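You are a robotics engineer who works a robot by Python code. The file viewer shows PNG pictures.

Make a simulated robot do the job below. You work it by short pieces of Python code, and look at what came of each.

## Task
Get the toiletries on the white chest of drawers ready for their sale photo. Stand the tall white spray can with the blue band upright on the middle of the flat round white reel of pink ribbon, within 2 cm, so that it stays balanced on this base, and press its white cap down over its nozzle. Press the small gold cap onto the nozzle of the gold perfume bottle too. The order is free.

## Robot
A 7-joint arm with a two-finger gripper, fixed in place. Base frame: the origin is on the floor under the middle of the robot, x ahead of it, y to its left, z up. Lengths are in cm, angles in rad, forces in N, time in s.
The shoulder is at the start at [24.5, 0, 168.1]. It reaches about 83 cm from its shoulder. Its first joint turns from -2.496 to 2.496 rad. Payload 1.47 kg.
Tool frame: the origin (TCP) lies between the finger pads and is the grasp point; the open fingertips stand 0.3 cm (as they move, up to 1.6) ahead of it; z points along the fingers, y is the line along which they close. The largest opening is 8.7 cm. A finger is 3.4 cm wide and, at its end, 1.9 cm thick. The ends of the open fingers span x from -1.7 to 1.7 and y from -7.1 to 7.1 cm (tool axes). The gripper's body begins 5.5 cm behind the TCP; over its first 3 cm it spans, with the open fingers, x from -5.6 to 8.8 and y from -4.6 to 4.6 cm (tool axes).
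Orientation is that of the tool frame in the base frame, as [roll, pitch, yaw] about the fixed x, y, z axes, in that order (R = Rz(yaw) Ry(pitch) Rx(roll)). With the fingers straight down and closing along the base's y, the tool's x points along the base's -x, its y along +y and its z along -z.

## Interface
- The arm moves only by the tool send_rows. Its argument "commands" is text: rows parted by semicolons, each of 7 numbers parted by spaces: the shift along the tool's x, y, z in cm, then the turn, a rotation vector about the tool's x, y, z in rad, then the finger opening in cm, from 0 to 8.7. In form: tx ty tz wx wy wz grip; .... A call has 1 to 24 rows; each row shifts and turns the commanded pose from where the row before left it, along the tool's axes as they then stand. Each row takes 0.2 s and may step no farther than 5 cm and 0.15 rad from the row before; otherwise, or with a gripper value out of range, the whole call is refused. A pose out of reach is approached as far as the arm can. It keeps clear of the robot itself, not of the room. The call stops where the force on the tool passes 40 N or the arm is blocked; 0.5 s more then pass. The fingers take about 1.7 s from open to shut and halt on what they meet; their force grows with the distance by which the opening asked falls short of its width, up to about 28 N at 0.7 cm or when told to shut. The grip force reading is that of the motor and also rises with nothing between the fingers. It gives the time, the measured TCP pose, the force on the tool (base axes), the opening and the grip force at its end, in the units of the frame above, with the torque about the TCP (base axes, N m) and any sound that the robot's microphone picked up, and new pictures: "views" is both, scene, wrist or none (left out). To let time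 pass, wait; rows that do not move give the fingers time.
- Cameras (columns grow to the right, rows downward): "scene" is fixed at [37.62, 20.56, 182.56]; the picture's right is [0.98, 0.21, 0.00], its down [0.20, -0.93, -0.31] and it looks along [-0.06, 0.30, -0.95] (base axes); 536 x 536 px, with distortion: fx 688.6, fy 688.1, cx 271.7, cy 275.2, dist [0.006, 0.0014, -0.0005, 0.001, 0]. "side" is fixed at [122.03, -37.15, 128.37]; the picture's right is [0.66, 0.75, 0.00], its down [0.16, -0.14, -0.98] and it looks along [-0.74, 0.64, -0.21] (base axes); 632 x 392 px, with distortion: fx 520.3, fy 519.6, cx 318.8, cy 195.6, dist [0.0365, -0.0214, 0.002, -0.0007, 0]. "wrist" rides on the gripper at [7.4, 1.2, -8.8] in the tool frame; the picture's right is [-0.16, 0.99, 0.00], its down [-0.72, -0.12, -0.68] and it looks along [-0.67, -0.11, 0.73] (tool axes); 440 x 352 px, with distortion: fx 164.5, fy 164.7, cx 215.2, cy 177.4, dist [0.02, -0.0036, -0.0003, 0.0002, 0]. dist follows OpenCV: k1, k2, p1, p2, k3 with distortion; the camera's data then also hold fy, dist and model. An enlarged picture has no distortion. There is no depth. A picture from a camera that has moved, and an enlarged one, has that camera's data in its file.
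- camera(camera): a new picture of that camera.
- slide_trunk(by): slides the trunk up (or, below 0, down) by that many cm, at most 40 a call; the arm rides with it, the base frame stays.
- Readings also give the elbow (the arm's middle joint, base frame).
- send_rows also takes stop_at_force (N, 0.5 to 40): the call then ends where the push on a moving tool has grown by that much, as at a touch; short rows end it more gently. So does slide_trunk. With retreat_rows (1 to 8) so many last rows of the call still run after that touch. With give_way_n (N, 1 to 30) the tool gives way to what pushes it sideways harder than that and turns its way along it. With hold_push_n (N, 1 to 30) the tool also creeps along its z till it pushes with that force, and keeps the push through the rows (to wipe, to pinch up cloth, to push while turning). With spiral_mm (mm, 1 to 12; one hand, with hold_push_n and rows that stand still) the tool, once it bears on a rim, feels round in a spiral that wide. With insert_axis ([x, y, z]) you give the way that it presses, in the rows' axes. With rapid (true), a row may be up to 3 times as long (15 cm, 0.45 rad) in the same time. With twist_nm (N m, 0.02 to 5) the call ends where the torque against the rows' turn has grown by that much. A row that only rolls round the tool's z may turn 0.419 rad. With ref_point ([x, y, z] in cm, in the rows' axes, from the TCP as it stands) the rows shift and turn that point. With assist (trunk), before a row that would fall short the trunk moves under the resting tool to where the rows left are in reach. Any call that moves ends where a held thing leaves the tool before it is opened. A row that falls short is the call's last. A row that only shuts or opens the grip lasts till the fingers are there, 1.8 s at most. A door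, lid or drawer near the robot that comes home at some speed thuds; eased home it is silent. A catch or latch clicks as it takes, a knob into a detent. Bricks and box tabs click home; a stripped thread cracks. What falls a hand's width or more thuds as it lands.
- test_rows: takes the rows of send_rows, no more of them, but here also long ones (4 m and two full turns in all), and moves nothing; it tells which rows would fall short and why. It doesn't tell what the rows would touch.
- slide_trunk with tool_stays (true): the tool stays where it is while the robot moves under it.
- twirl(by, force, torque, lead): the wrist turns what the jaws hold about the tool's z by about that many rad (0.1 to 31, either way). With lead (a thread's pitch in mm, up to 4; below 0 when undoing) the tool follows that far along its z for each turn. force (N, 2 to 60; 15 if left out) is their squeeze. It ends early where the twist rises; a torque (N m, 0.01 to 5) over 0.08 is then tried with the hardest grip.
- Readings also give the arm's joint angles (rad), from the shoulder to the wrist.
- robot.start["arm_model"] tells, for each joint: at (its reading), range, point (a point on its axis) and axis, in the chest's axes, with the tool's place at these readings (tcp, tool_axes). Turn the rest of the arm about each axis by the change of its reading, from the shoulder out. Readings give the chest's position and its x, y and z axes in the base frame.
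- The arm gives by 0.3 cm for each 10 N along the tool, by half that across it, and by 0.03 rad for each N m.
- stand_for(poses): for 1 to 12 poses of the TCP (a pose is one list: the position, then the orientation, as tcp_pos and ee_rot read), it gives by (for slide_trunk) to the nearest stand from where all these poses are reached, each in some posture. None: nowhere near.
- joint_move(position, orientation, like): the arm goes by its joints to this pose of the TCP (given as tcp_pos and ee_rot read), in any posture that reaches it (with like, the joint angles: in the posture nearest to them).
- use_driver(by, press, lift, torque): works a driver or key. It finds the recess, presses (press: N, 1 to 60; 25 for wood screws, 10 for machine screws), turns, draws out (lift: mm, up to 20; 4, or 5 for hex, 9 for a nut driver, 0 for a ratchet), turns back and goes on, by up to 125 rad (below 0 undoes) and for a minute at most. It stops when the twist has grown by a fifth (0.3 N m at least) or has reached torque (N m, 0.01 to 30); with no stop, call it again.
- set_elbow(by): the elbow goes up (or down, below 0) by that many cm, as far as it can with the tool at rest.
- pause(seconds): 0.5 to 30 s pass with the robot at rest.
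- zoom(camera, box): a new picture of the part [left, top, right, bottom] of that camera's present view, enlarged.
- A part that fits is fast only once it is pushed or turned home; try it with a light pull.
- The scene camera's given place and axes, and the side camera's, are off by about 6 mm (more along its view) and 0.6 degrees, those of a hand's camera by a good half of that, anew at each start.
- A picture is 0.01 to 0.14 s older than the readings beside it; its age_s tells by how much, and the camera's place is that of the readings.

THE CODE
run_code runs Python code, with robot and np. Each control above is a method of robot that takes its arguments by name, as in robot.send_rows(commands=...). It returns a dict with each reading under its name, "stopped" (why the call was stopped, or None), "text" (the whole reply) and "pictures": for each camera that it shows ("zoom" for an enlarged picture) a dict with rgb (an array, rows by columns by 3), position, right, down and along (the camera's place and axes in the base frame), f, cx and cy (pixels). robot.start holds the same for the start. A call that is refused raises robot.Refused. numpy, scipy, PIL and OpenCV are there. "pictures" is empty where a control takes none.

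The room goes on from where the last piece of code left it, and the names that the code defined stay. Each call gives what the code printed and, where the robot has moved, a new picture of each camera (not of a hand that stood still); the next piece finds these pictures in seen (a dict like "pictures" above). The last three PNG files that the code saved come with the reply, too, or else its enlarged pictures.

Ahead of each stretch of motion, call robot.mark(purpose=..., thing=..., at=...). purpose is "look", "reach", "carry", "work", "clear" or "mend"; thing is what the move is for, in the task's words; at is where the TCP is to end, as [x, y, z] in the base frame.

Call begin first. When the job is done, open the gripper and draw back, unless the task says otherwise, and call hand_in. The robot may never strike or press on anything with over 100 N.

Request:
begin()

```text
The code runs in /workdir/runs/start0.
clock: 0.0
tcp_pos: [48.81, 10.49, 125.79]
ee_rot: [3.142, 0.0, 3.141]
ft_force: [0.2, 1.2, -0.7]
ft_torque: [0.01, -0.02, -0.01]
width: 8.69
grip_force: 0.1
joint angles: [-0.459, 0.129, -0.625, 0.604, -1.669, -0.686, -0.471]
elbow: [34.36, 17.78, 144.28]
trunk travel left (down, up): [-97.1, 26.9]
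chest position: [0.08, 0.01, 159.64]
chest axes: [[1.0, 0.0, 0.0], [0.0, 1.0, 0.0], [0.0, 0.0, 1.0]]
at 0 s; pictures: scene, wrist, side
```

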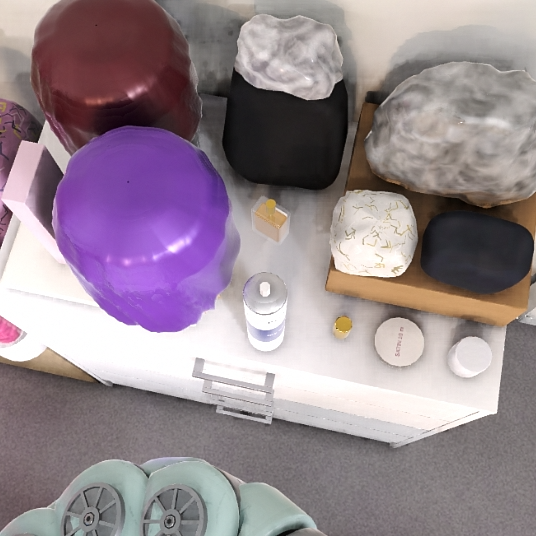

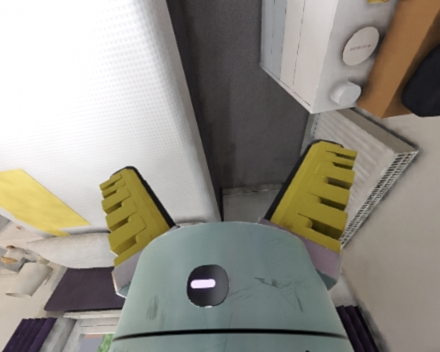

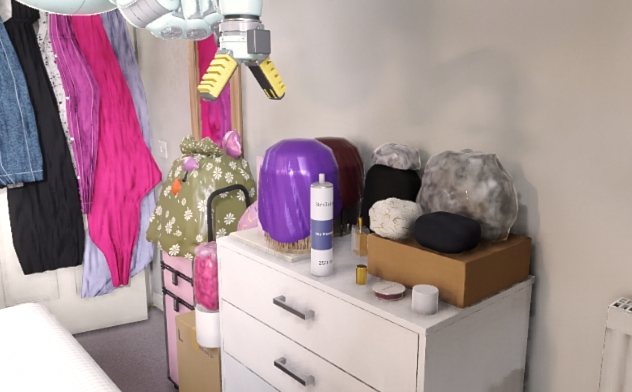

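```python
import numpy as np
from PIL import Image
print(robot.start.keys())
print(robot.start['arm_model'])
for k,v in robot.start['pictures'].items():
    print(k,{a:b for a,b in v.items() if a!='rgb'})
z1=robot.zoom(camera='scene',box=[220,180,340,370])
z2=robot.zoom(camera='scene',box=[320,280,500,400])
z3=robot.zoom(camera='side',box=[290,160,450,330])
for z in (z1,z2,z3):
    p=z['pictures']['zoom']; print({a:b for a,b in p.items() if a!='rgb'},p['rgb'].shape)
```

```text
dict_keys(['stopped', 'text', 'clock', 'tcp_pos', 'ee_rot', 'ft_force', 'ft_torque', 'width', 'grip_force', 'joint angles', 'elbow', 'trunk travel left (down, up)', 'chest position', 'chest axes', 'pictures', 'arm_model'])
{'at': [-0.45832, 0.12863, -0.62465, 0.60336, -1.66801, -0.68661, -0.47124], 'range': [[-2.46091, 2.46091], [-0.41888, 0.64577], [-0.62832, 0.62832], [-0.29671, 0.64577], [-2.86234, 2.86234], [-0.68068, 0.68068], [-3.00197, 3.00197]], 'point': [[24.5, 0.0, 8.5], [26.11, 0.8, -9.2], [27.77, 4.67, -17.08], [34.56, 17.68, -15.39], [38.26, 15.8, -13.18], [48.8, 10.42, -15.48], [48.79, 10.42, -21.48]], 'axis': [[0.0, 0.0, -1.0], [1.3274, -2.6904, 0.0], [-1.6618, -0.8199, -0.7524], [1.8398, -0.5023, -3.5161], [0.7868, -0.4013, 0.469], [-1.363, -2.6725, 0.0], [-0.0009, 0.0004, -1.0]], 'slides': [False, False, False, False, False, False, False], 'tcp': [48.78, 10.43, -33.72], 'tool_axes': [[-1.0, 0.0004, 0.0009], [0.0004, 1.0, 0.0004], [-0.0009, 0.0004, -1.0]]}
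scene {'position': array([ 37.62,  20.56, 182.56]), 'right': array([0.9782, 0.2075, 0.    ]), 'down': array([ 0.1976, -0.9312, -0.3062]), 'along': array([-0.0636,  0.2996, -0.952 ]), 'f': 688.6, 'cx': 271.7, 'cy': 275.2, 'fy': 688.1, 'dist': array([ 0.006 ,  0.0014, -0.0005,  0.001 ,  0.    ]), 'model': 'radial', 'age_s': 0.114}
wrist {'position': array([ 41.33,  11.6 , 134.64]), 'right': array([1.582e-01, 9.874e-01, 6.000e-04]), 'down': array([ 0.7244, -0.1164,  0.6795]), 'along': array([ 0.6711, -0.1071, -0.7336]), 'f': 164.5, 'cx': 215.2, 'cy': 177.4, 'fy': 164.7, 'dist': array([ 0.02  , -0.0036, -0.0003,  0.0002,  0.    ]), 'model': 'radial', 'age_s': 0.117}
side {'position': array([122.03, -37.15, 128.37]), 'right': array([0.6568, 0.7541, 0.    ]), 'down': array([ 0.162 , -0.1411, -0.9766]), 'along': array([-0.7365,  0.6414, -0.2149]), 'f': 520.3, 'cx': 318.8, 'cy': 195.6, 'fy': 519.6, 'dist': array([ 0.0365, -0.0214,  0.002 , -0.0007,  0.    ]), 'model': 'radial', 'age_s': 0.112}
{'position': array([ 37.62,  20.56, 182.56]), 'right': array([0.9782, 0.2075, 0.    ]), 'down': array([ 0.1976, -0.9312, -0.3062]), 'along': array([-0.0636,  0.2996, -0.952 ]), 'f': 1941.6, 'cx': 244.4, 'cy': 268.4, 'age_s': 0.114} (536, 536, 3)
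{'position': array([ 37.62,  20.56, 182.56]), 'right': array([0.9782, 0.2075, 0.    ]), 'down': array([ 0.1976, -0.9312, -0.3062]), 'along': array([-0.0636,  0.2996, -0.952 ]), 'f': 2054.5, 'cx': -144.0, 'cy': 74.6, 'age_s': 0.114} (536, 536, 3)
{'position': array([122.03, -37.15, 128.37]), 'right': array([0.6568, 0.7541, 0.    ]), 'down': array([ 0.162 , -0.1411, -0.9766]), 'along': array([-0.7365,  0.6414, -0.2149]), 'f': 1193.6, 'cx': 198.7, 'cy': 81.8, 'age_s': 0.112} (389, 632, 3)
at 0 s; pictures: 002_zoom.png, 003_zoom.png, 004_zoom.png
```

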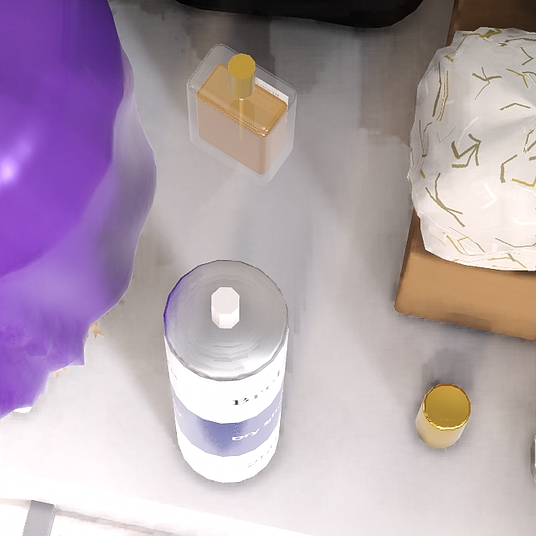

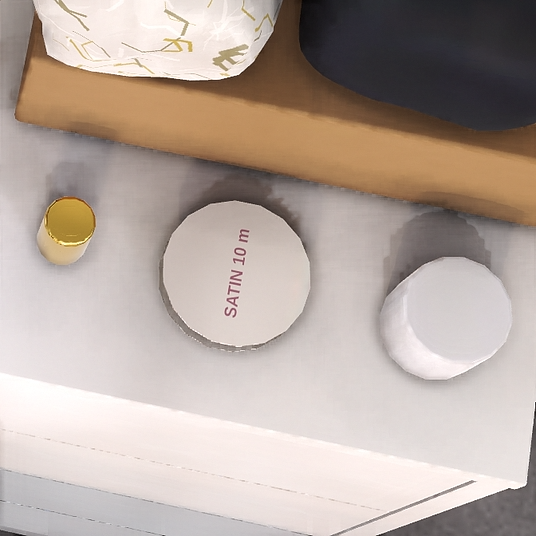

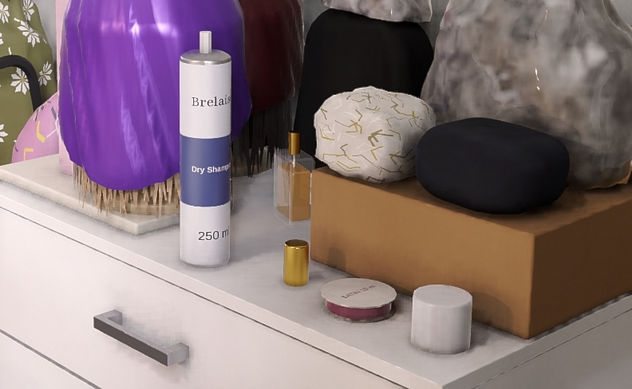

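```python
import cv2, os
Z={}
def zm(name,cam,cx,cy,hw,hh=None):
    if hh is None: hh = hw if cam=='scene' else (hw*392/632 if cam=='side' else hw*352/440)
    r=robot.zoom(camera=cam,box=[int(round(cx-hw)),int(round(cy-hh)),int(round(cx+hw)),int(round(cy+hh))])
    Z[name]=r['pictures']['zoom']; return Z[name]
def save(name,img=None,s=1):
    im=Z[name]['rgb'] if img is None else img
    im=np.asarray(im).astype(np.uint8)
    if s!=1: im=cv2.resize(im,None,fx=s,fy=s,interpolation=cv2.INTER_CUBIC)
    Image.fromarray(im).save(name+'.png')
zm('sd_perf','side',360,242,52); zm('sd_caps','side',396,290,52); zm('sd_cantop','side',322,195,52)
for n in ('sd_perf','sd_caps','sd_cantop'): save(n,s=2); print(Z[n]['f'],Z[n]['cx'],Z[n]['cy'],Z[n]['rgb'].shape)
```

```text
3163.0 65.7 -87.3 (389, 632, 3)
3169.4 -153.4 -379.2 (389, 632, 3)
3161.4 296.3 198.5 (389, 632, 3)
at 0 s; pictures: sd_perf.png, sd_caps.png, sd_cantop.png
```

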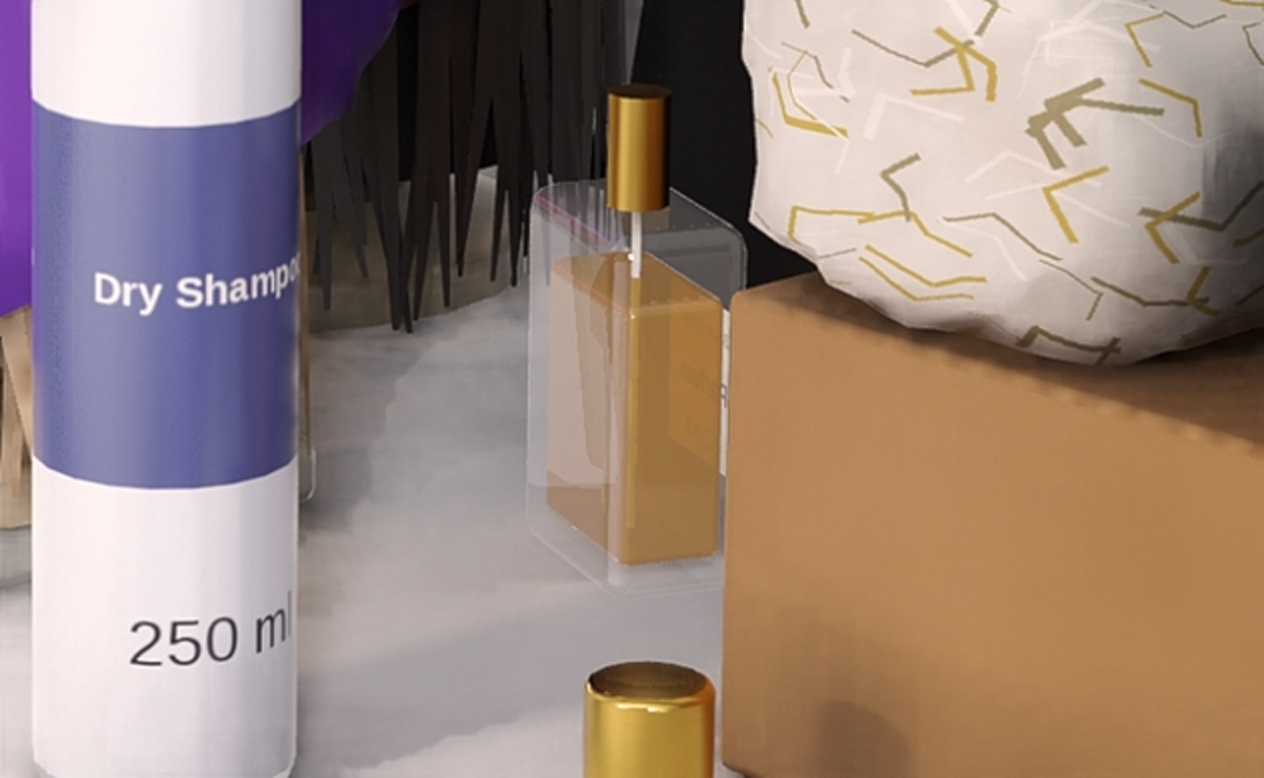

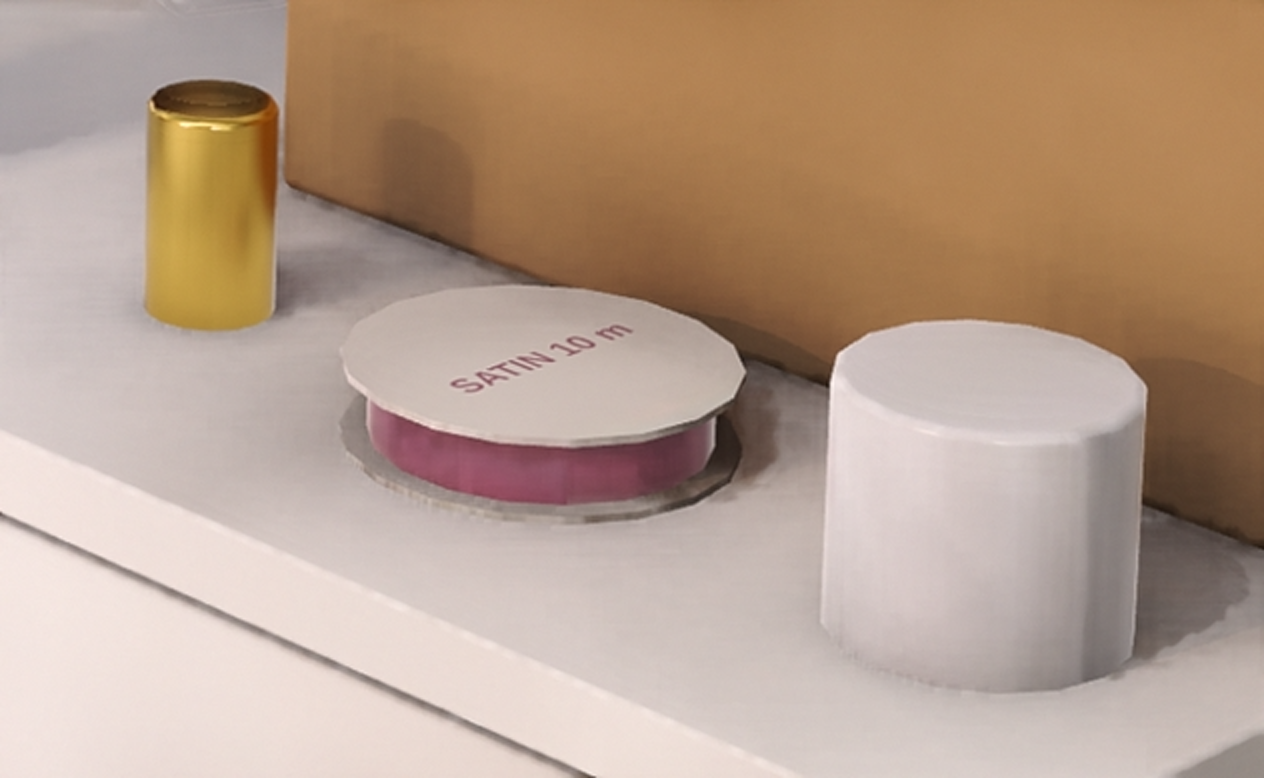

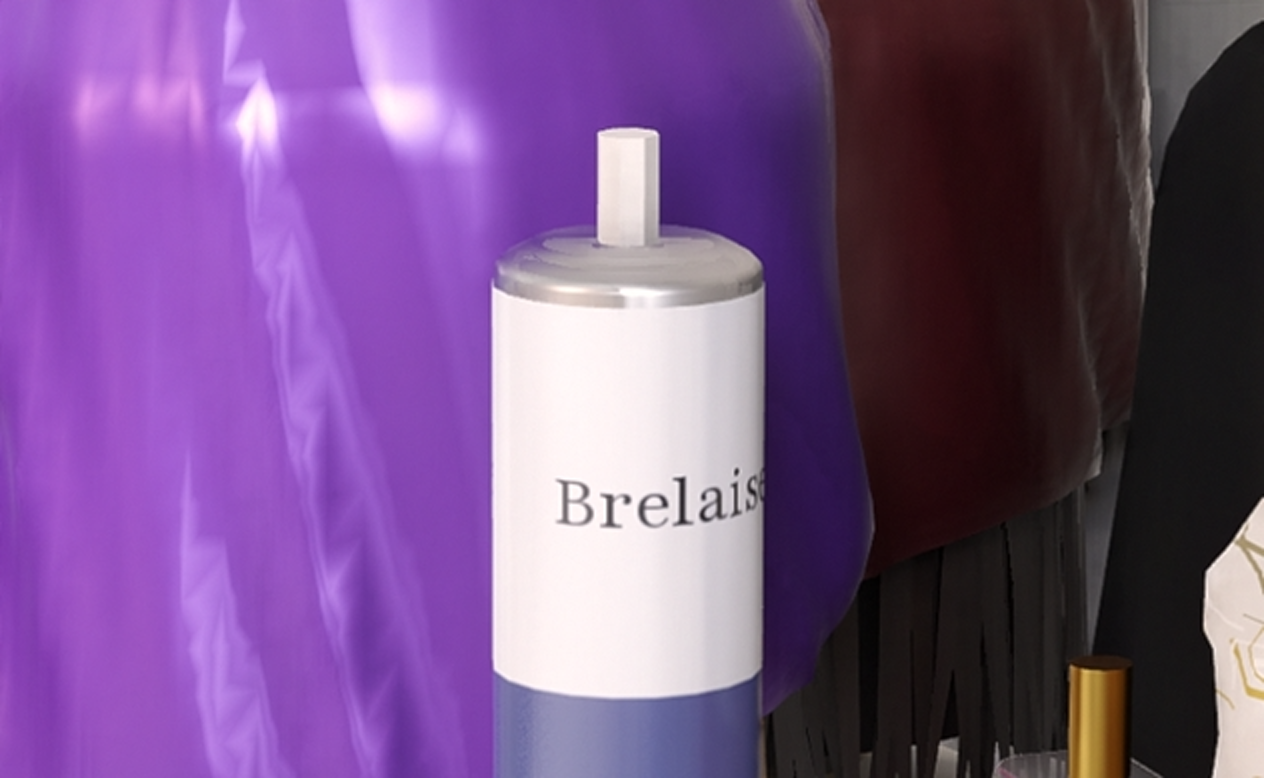

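```python
zm('sc_perf','scene',270,220,45); zm('sc_can','scene',265,311,45); zm('sc_gold','scene',375,335,55)
for n in ('sc_perf','sc_can','sc_gold'): save(n,s=2); print(Z[n]['f'],Z[n]['cx'],Z[n]['cy'],Z[n]['rgb'].shape)
```

```text
4099.6 278.2 596.7 (536, 536, 3)
4095.9 307.8 54.7 (536, 536, 3)
3352.0 -234.7 -23.3 (536, 536, 3)
at 0 s; pictures: sc_perf.png, sc_can.png, sc_gold.png
```

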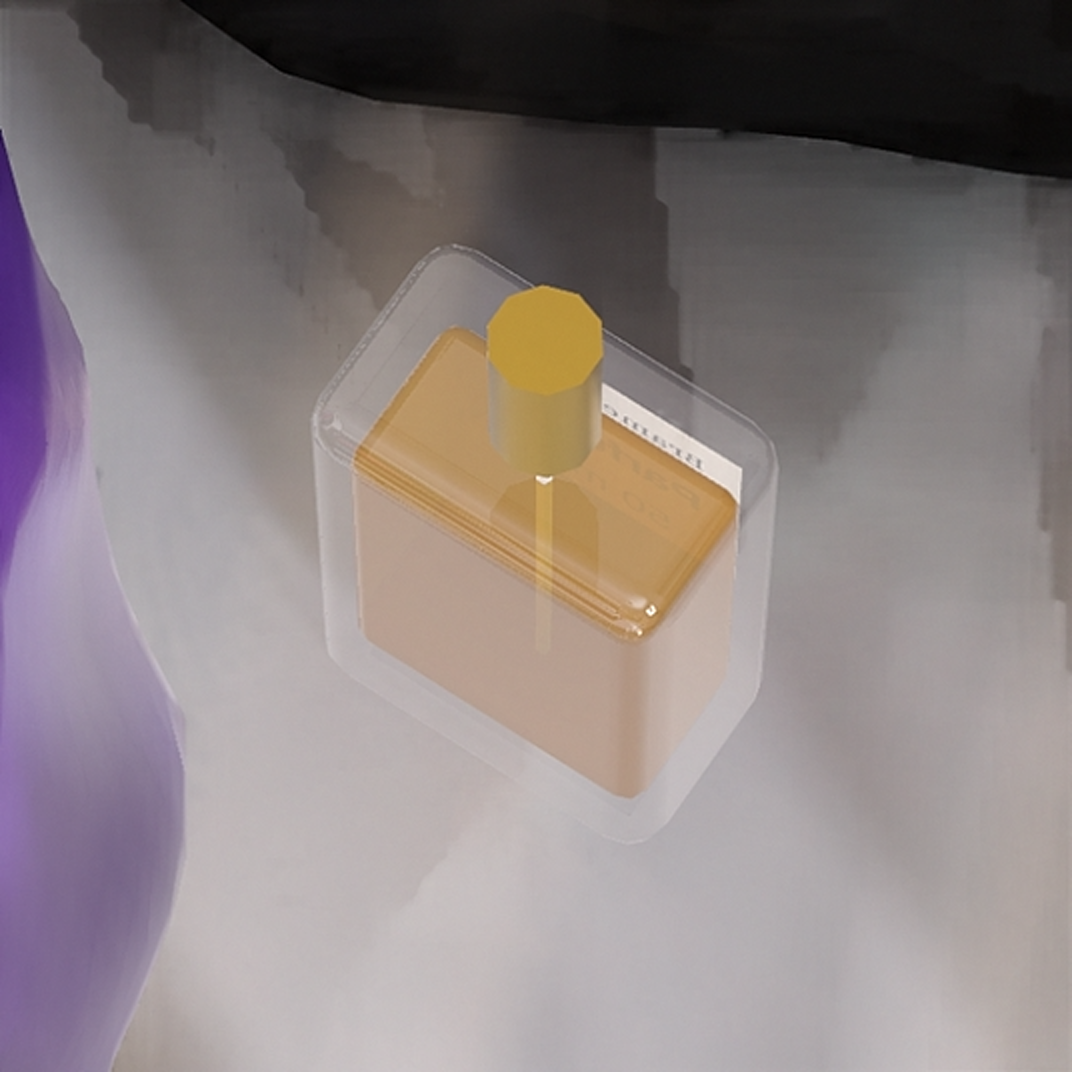

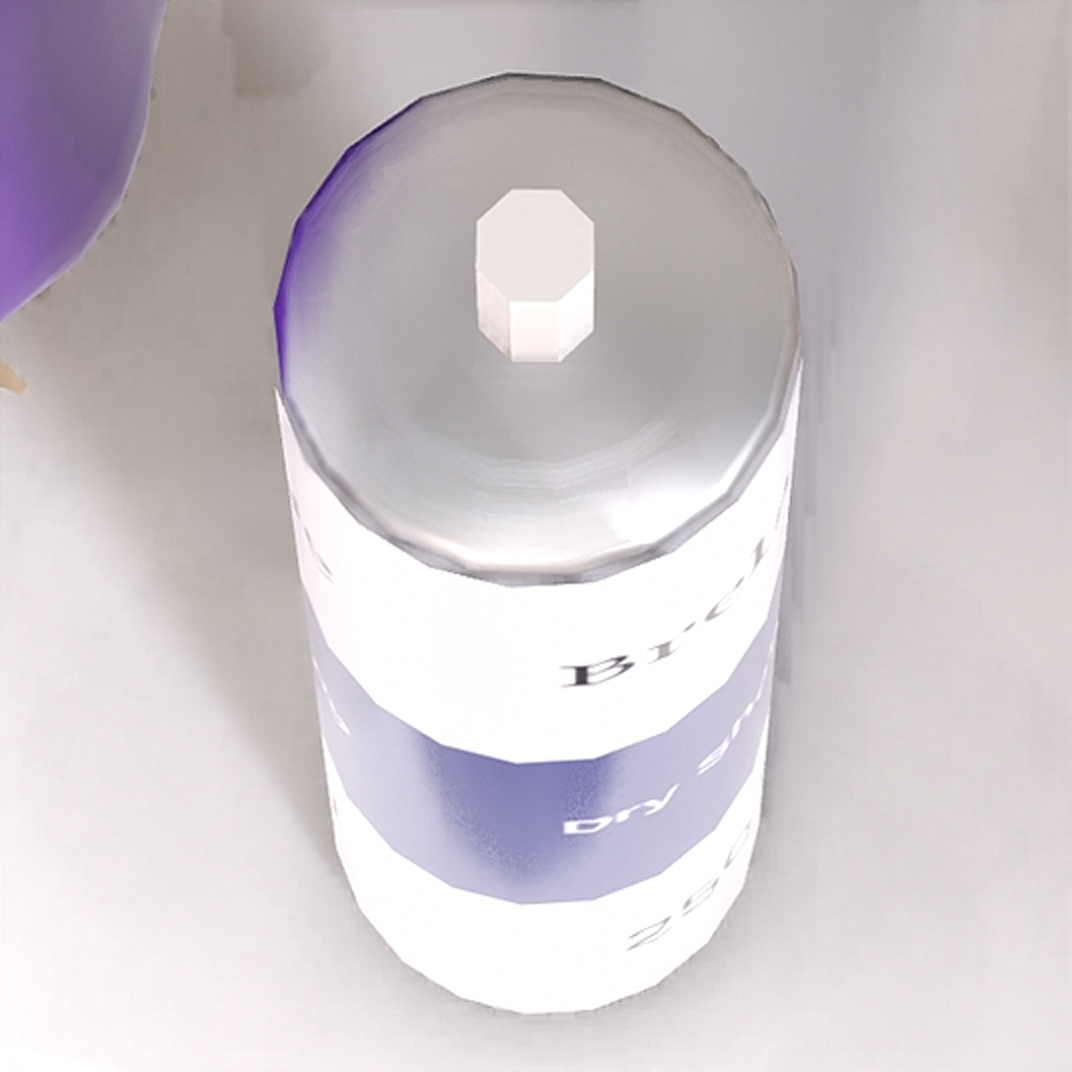

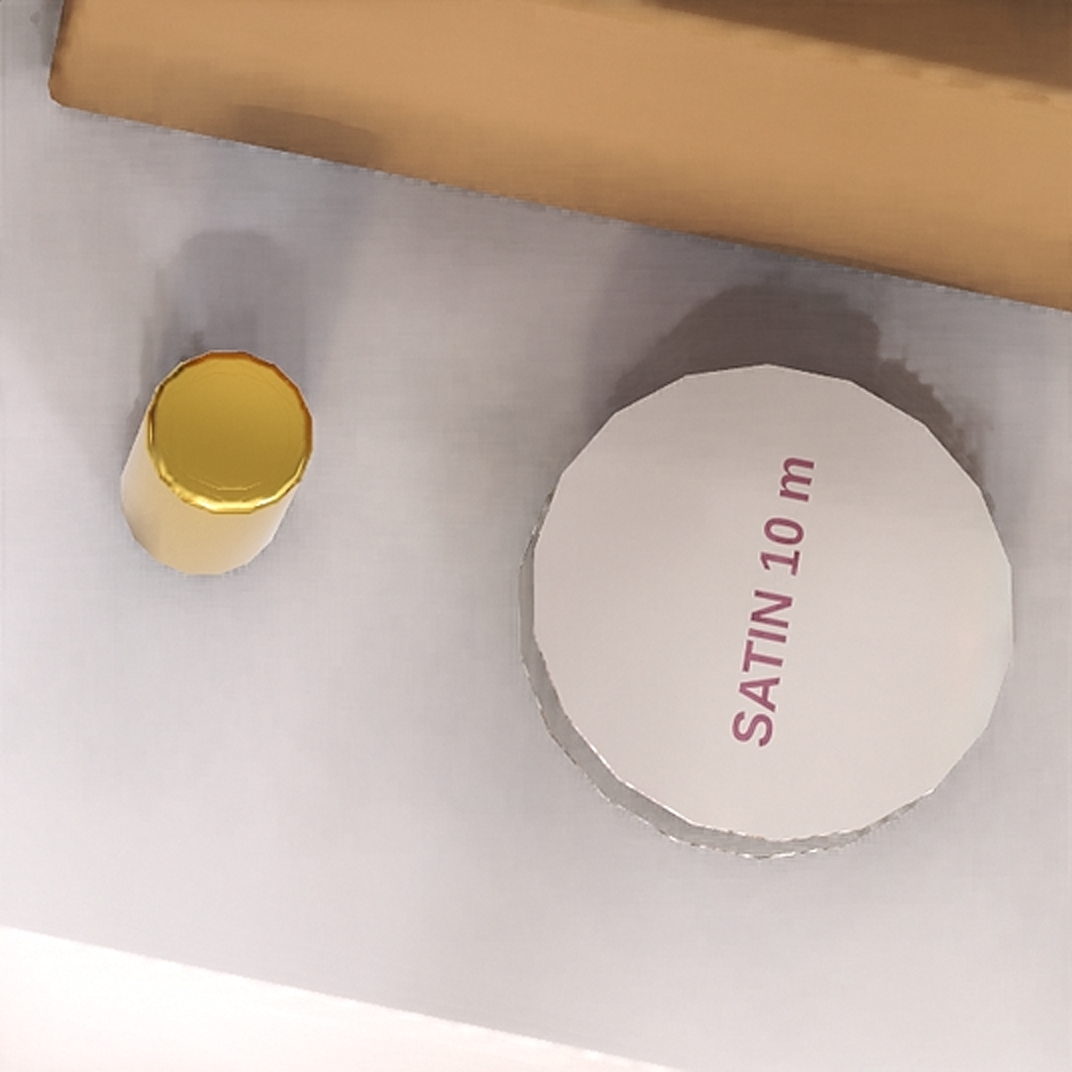

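```python
def ray(p,u,v,s=1):
    u=(u+0.5)/s-0.5; v=(v+0.5)/s-0.5
    if 'dist' in p:
        K=np.array([[p['f'],0,p['cx']],[0,p.get('fy',p['f']),p['cy']],[0,0,1.]])
        x,y=cv2.undistortPoints(np.array([[[u,v]]],float),K,np.array(p['dist']))[0,0]
    else:
        x=(u-p['cx'])/p['f']; y=(v-p['cy'])/p['f']
    d=np.array(p['along'])+x*np.array(p['right'])+y*np.array(p['down'])
    return np.array(p['position'],float),d/np.linalg.norm(d)
def tri(*rays):
    A=np.zeros((3,3));b=np.zeros(3)
    for o,d in rays:
        M=np.eye(3)-np.outer(d,d);A+=M;b+=M@o
    X=np.linalg.solve(A,b)
    return X,[ (np.eye(3)-np.outer(d,d))@(X-o) for o,d in rays]
def onz(r,z):
    o,d=r; return o+d*(z-o[2])/d[2]
def proj(p,X,s=1):
    X=np.atleast_2d(X)-np.array(p['position'])
    B=np.linalg.inv(np.array([p['right'],p['down'],p['along']]).T)
    c=X@B.T
    if 'dist' in p:
        K=np.array([[p['f'],0,p['cx']],[0,p.get('fy',p['f']),p['cy']],[0,0,1.]])
        uv=cv2.projectPoints(c,np.zeros(3),np.zeros(3),K,np.array(p['dist']))[0][:,0]
    else:
        uv=np.c_[p['cx']+p['f']*c[:,0]/c[:,2],p['cy']+p['f']*c[:,1]/c[:,2]]
    return (uv+0.5)*s-0.5
np.set_printoptions(precision=2,suppress=True)
Z['z2']=z2['pictures']['zoom'];Z['z3']=z3['pictures']['zoom'];Z['z1']=z1['pictures']['zoom']
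obs={
'noz_can':(ray(Z['sc_can'],535,245,2),ray(Z['sd_cantop'],628,132,2)),
'noz_perf':(ray(Z['sc_perf'],545,340,2),ray(Z['sd_perf'],639,92,2)),
'gold':(ray(Z['sc_gold'],230,429,2),ray(Z['sd_caps'],213,100,2)),
'reel':(ray(Z['sc_gold'],774,601,2),ray(Z['sd_caps'],544,361,2)),
'white':(ray(Z['z2'],459,310),ray(Z['sd_caps'],989,377,2)),
}
for k,r in obs.items():
    X,e=tri(*r);print(k,X,e, [np.linalg.norm(X-q[0]) for q in r])
S=robot.start['pictures']
print('corner',tri(ray(S['scene'],497,413),ray(S['side'],426,329)))
zm('sc_white','scene',470,357,45);save('sc_white',s=2)
zm('wr0','wrist',350,60,70);save('wr0',s=2)
zm('sd_hand','side',240,55,90);save('sd_hand',s=2)
```

```text
noz_can [ 31.94  42.56 107.2 ] [array([-0.17, -0.21, -0.05]), array([0.17, 0.21, 0.05])] [np.float64(78.71194178742704), np.float64(122.14021773579907)]
noz_perf [29.12 58.77 93.24] [array([-0.2 , -0.22, -0.08]), array([0.2 , 0.22, 0.08])] [np.float64(97.51899211558462), np.float64(138.084938082337)]
gold [42.6  45.48 86.62] [array([-0.18, -0.21, -0.06]), array([0.18, 0.21, 0.06])] [np.float64(99.25419807908554), np.float64(121.99073850885263)]
reel [51.17 45.27 84.06] [array([-0.17, -0.18, -0.07]), array([0.17, 0.18, 0.07])] [np.float64(102.45165532583711), np.float64(117.37291747932335)]
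white [61.25 44.93 87.02] [array([-0.18, -0.18, -0.09]), array([0.18, 0.18, 0.09])] [np.float64(101.39403677086533), np.float64(110.18862932881039)]
corner (array([66.65, 38.3 , 82.43]), [array([-0.14, -0.14, -0.07]), array([0.14, 0.14, 0.07])])
Traceback (most recent call last):
  File "code4", line 44, in <module>
    zm('sd_hand','side',240,55,90);save('sd_hand',s=2)
    ~~^^^^^^^^^^^^^^^^^^^^^^^^^^^^
  File "code2", line 6, in zm
    r=robot.zoom(camera=cam,box=[int(round(cx-hw)),int(round(cy-hh)),int(round(cx+hw)),int(round(cy+hh))])
Refused: -1 is not a number from 0 to 392
at 0 s; pictures: sc_white.png, wr0.png
```

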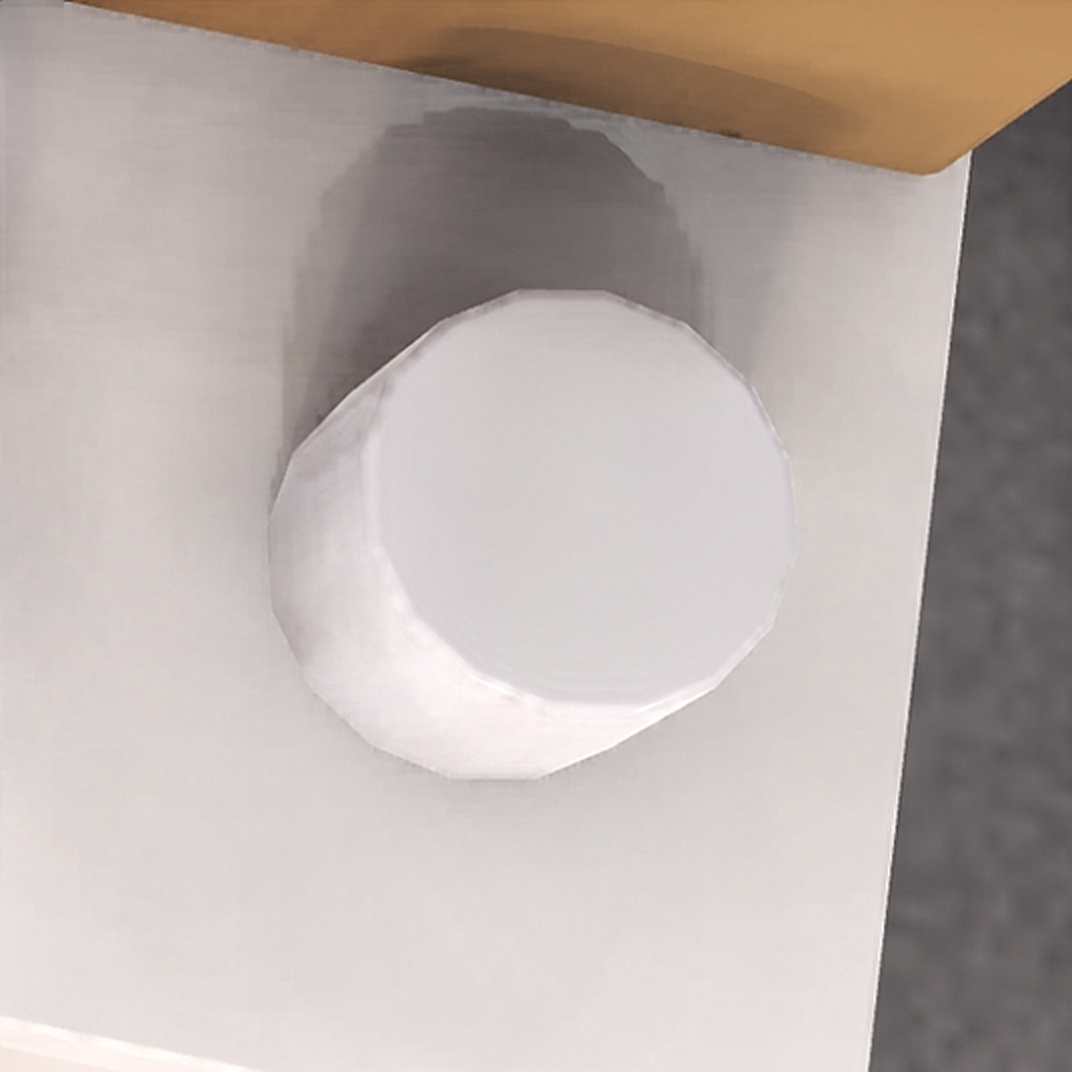

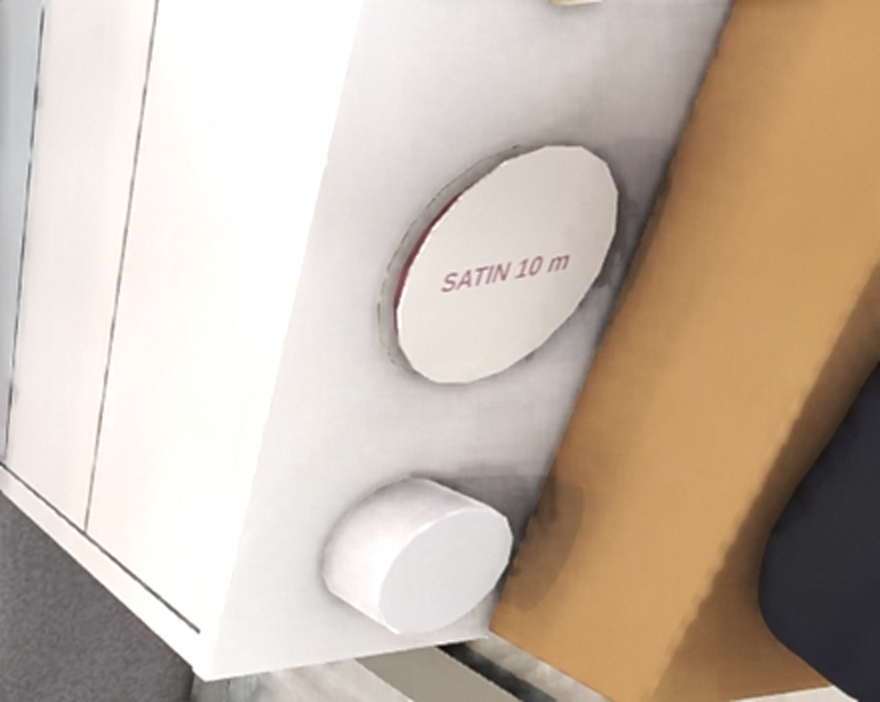

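```python
zm('sd_hand','side',240,57,90);save('sd_hand',s=2)
zm('sd_clut','side',380,220,150);save('sd_clut',s=2)
zm('sc_clut','scene',290,240,140);save('sc_clut',s=2)
```

```text
at 0 s; pictures: sd_hand.png, sd_clut.png, sc_clut.png
```

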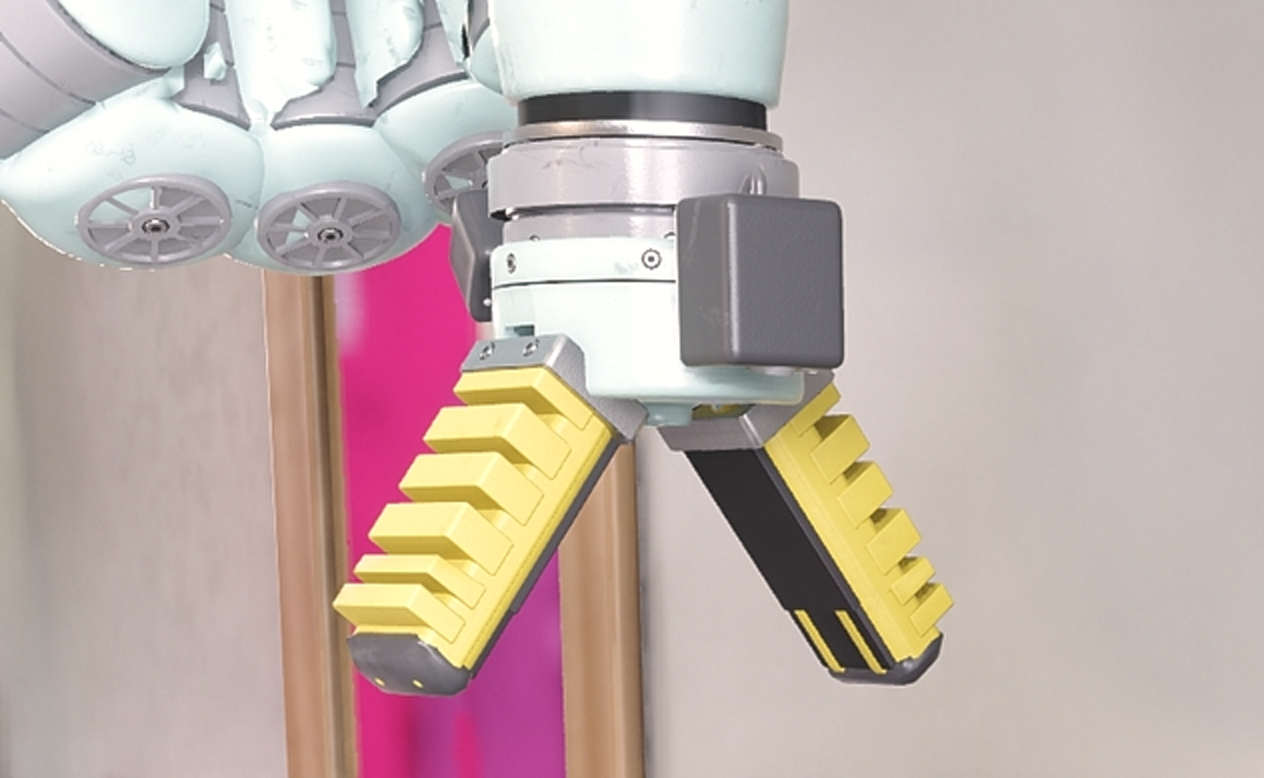

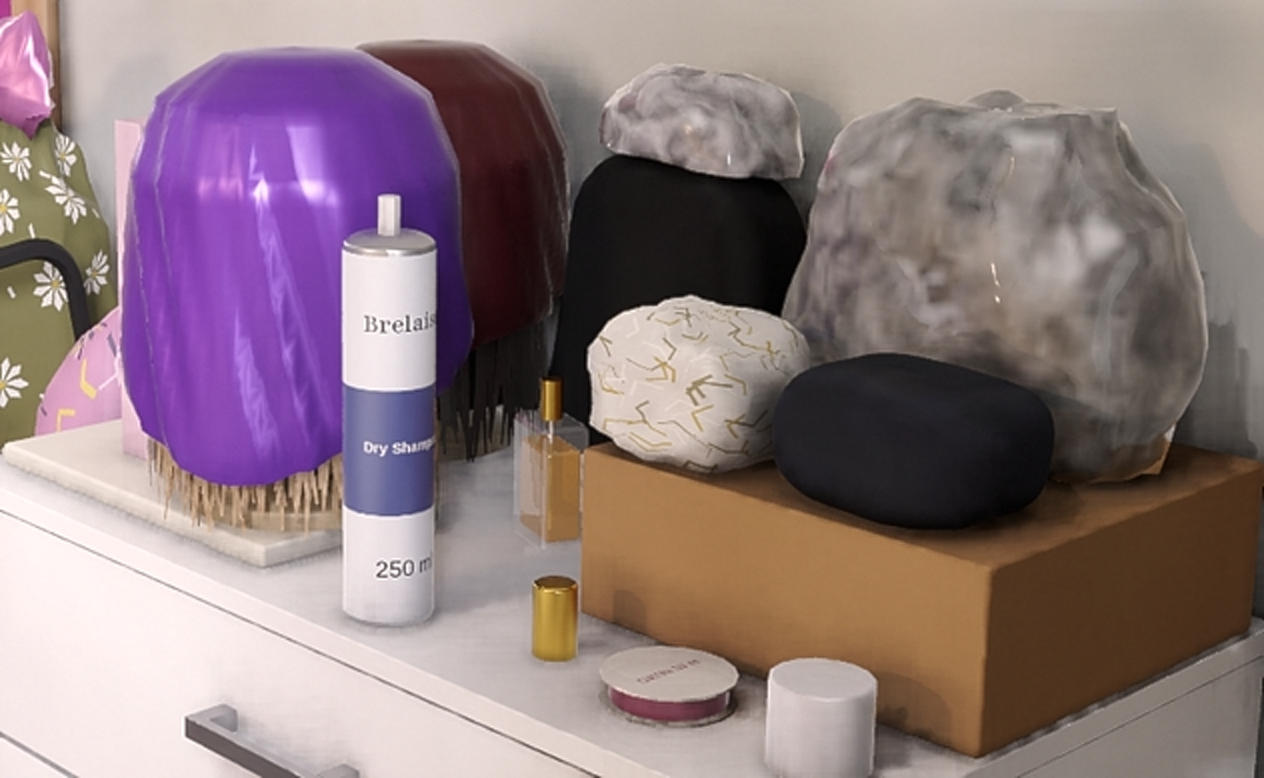

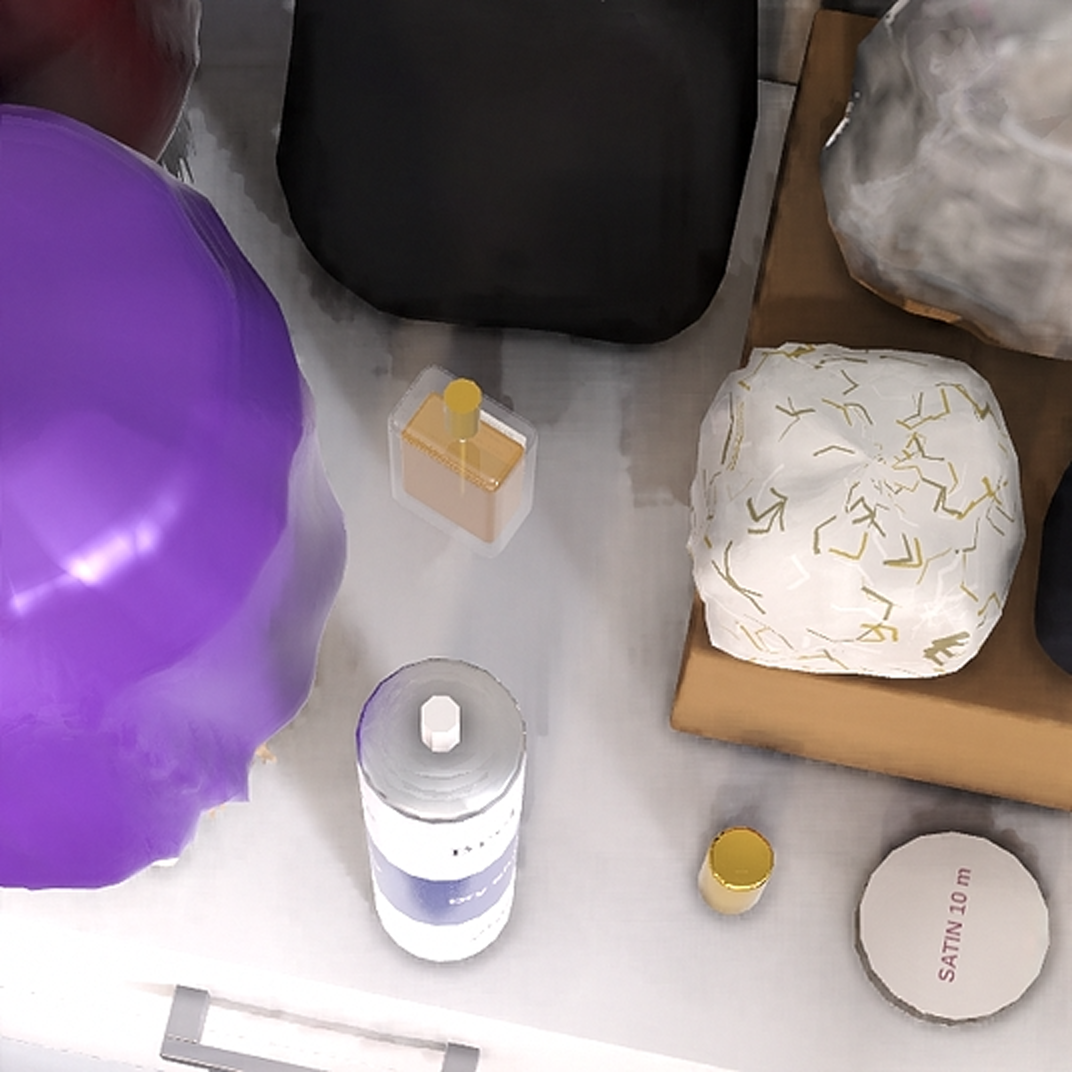

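```python
from scipy.spatial.transform import Rotation as Rot
def onplane(r,n,c):
    o,d=r;n=np.array(n,float);return o+d*(c-n@o)/(n@d)
tcp0=np.array(robot.start['tcp_pos'])
for nm,(u,v) in {'nearpad_top':(620,443),'nearpad_mid':(520,605),'nearpad_tip':(478,678),'farpad_top':(762,448),'farpad_mid':(862,608),'farpad_tip':(897,672),'near_out':(412,620),'far_out':(955,601),'near_base':(648,415)}.items():
    print(nm,onplane(ray(Z['sd_hand'],u,v,2),[1,0,0],tcp0[0]+1.6)-tcp0)
for nm,(u,v) in {'farpad_top':(685,451),'farpad_mid':(784,610),'farpad_tip':(828,672)}.items():
    print(nm,onplane(ray(Z['sd_hand'],u,v,2),[1,0,0],tcp0[0]-1.6)-tcp0)
print('nub',onplane(ray(Z['sd_hand'],667,423,2),[1,0,0],tcp0[0])-tcp0)
print('axis px',proj(Z['sd_hand'],[tcp0+[0,0,k] for k in (0,5.5,10,14)],2))
# box
print('box FL bottom',onz(ray(Z['sc_clut'],673,728,2),82.4),onz(ray(Z['sd_clut'],583,612,2),82.4))
print('box FR bottom',onz(ray(Z['sc_white'],932,176,2),82.4),onz(ray(Z['sd_clut'],978,757,2),82.4))
print('box FR top',tri(ray(S['scene'],527,309),ray(Z['sd_clut'],993,568,2))[0])
print('pouch front', [onz(ray(Z['sc_clut'],u,v,2),95.5) for u,v in [(712,645),(850,676),(950,676),(690,540),(750,350),(1025,540)]])
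print('dark pouch', [onz(ray(S['scene'],u,v),96) for u,v in [(424,266),(460,288),(495,292),(525,275),(533,245)]])
print('black bag', [onz(ray(Z['sc_clut'],u,v,2),86) for u,v in [(300,250),(400,318),(550,335),(670,340)]])
for zz in (88,95,102,108):
    print('wig',zz,[onz(ray(Z['sc_clut'],u,v,2),zz)[:2] for u,v in [(210,200),(280,315),(305,400),(345,545),(312,700),(248,795)]])
print('wig top',tri(ray(S['scene'],128,182),ray(Z['sd_clut'],298,50,2)))
zm('wr_f1','wrist',310,195,70);save('wr_f1',s=2)
zm('sd_f','side',245,75,55);save('sd_f',s=2)
```

```text
nearpad_top [ 1.6  -1.93  5.07]
nearpad_mid [ 1.6  -4.68  1.52]
nearpad_tip [ 1.6  -5.81 -0.05]
farpad_top [1.6  1.93 5.03]
farpad_mid [1.6  4.71 1.37]
farpad_tip [ 1.6   5.72 -0.15]
near_out [ 1.6  -7.39  1.22]
far_out [1.6  7.51 1.51]
near_base [ 1.6  -1.17  5.7 ]
farpad_top [-1.6   1.92  5.03]
farpad_mid [-1.6   4.68  1.29]
farpad_tip [-1.6   5.97 -0.23]
nub [0.   0.39 5.6 ]
axis px [[660.32 668.77]
 [653.02 427.08]
 [646.89 224.22]
 [641.32  39.88]]
box FL bottom [39.43 51.44 82.4 ] [38.92 51.19 82.4 ]
box FR bottom [66.35 51.34 82.4 ] [65.67 51.45 82.4 ]
box FR top [66.16 51.21 92.54]
pouch front [array([39.96, 50.65, 95.5 ]), array([44.85, 50.53, 95.5 ]), array([48.24, 51.25, 95.5 ]), array([38.5 , 54.33, 95.5 ]), array([39.29, 61.98, 95.5 ]), array([50.06, 56.78, 95.5 ])]
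dark pouch [array([51.31, 53.24, 96.  ]), array([56.35, 51.19, 96.  ]), array([60.89, 51.6 , 96.  ]), array([64.49, 54.75, 96.  ]), array([65.12, 59.19, 96.  ])]
black bag [array([20.83, 67.08, 86.  ]), array([25.45, 64.97, 86.  ]), array([31.5 , 65.49, 86.  ]), array([36.25, 66.27, 86.  ])]
wig 88 [array([17.16, 67.53]), array([21.05, 63.19]), array([22.84, 59.85]), array([25.7, 54.3]), array([25.86, 47.98]), array([24.37, 43.89])]
wig 95 [array([18.67, 64.05]), array([22.28, 60.04]), array([23.93, 56.94]), array([26.58, 51.8 ]), array([26.73, 45.95]), array([25.35, 42.16])]
wig 102 [array([20.19, 60.58]), array([23.5 , 56.88]), array([25.02, 54.04]), array([27.46, 49.3 ]), array([27.6 , 43.92]), array([26.33, 40.44])]
wig 108 [array([21.48, 57.6 ]), array([24.55, 54.18]), array([25.96, 51.54]), array([28.22, 47.16]), array([28.35, 42.18]), array([27.17, 38.96])]
wig top (array([ 15.21,  49.43, 113.52]), [array([-0.09, -0.11, -0.02]), array([0.09, 0.11, 0.02])])
at 0 s; pictures: wr_f1.png, sd_f.png
```

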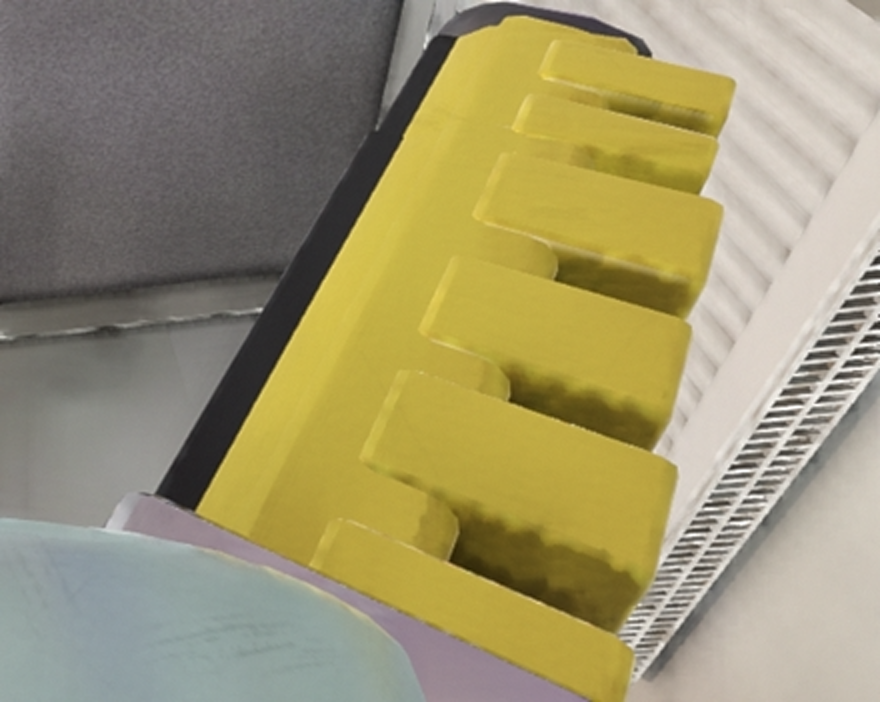

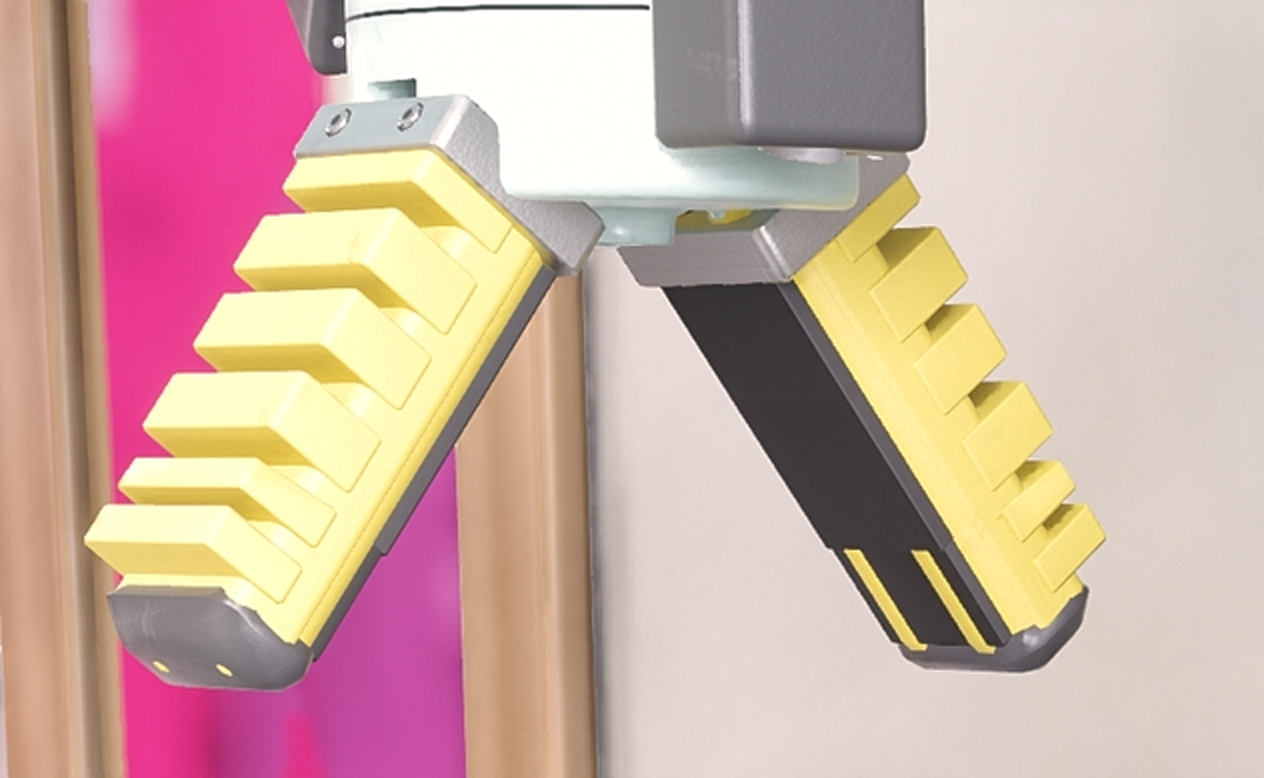

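```python
def Rtool(az,tilt,roll=0):
    # fingers lean from straight down by tilt toward azimuth az; roll=0: tool x (camera) points up/forward
    a=np.radians(az);t=np.radians(tilt)
    h=np.array([np.cos(a),np.sin(a),0]);up=np.array([0,0,1.])
    z=h*np.sin(t)-up*np.cos(t); x=h*np.cos(t)+up*np.sin(t); y=np.cross(z,x)
    return np.array([x,y,z]).T@Rot.from_rotvec([0,0,np.radians(roll)]).as_matrix()
def rpy(R): return Rot.from_matrix(R).as_euler('xyz')
def pose(p,R): return [float(v) for v in list(p)+list(rpy(R))]
T={'can':[31.9,42.5,102],'canreel':[51.2,45.3,104],'capreel':[51.2,45.3,111],'gold':[42.6,45.5,86],'white':[61.2,44.9,86],'perf':[29.1,58.8,95]}
r=robot.stand_for(poses=[pose(T['can'],Rtool(80,0))]);print(r)
for k,p in T.items():
    az=np.degrees(np.arctan2(p[1],p[0]-24.5))
    print(k,round(az),round(np.hypot(p[1],p[0]-24.5),1))
    for t in (0,15,30,45,60,90):
        r=robot.stand_for(poses=[pose(p,Rtool(az,t))]);print('   ',t,r['text'][:150].replace('\n',' | '))
```

```text
{'stopped': None, 'text': 'by: -20.0', 'by': -20.0, 'pictures': {}}
can 80 43.1
    0 by: -20.0
    15 by: -20.0
    30 by: -20.0
    45 by: -20.0
    60 by: -20.0
code7:16: UserWarning: Gimbal lock detected. Setting third angle to zero since it is not possible to uniquely determine all angles.
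  r=robot.stand_for(poses=[pose(p,Rtool(az,t))]);print('   ',t,r['text'][:150].replace('\n',' | '))
    90 by: -30.0
canreel 59 52.6
    0 by: None
    15 by: -30.0
    30 by: -20.0
    45 by: -20.0
    60 by: -20.0
    90 by: -30.0
capreel 59 52.6
    0 by: None
    15 by: -20.0
    30 by: -20.0
    45 by: -20.0
    60 by: -20.0
    90 by: -20.0
gold 68 49.0
    0 by: -50.0
    15 by: -40.0
    30 by: -40.0
    45 by: -40.0
    60 by: -40.0
    90 by: -40.0
white 51 58.0
    0 by: None
    15 by: None
    30 by: -50.0
    45 by: -50.0
    60 by: -50.0
    90 by: -50.0
perf 86 59.0
    0 by: None
    15 by: None
    30 by: -50.0
    45 by: -40.0
    60 by: -40.0
    90 by: -50.0
at 0 s; pictures: scene, wrist, side
```

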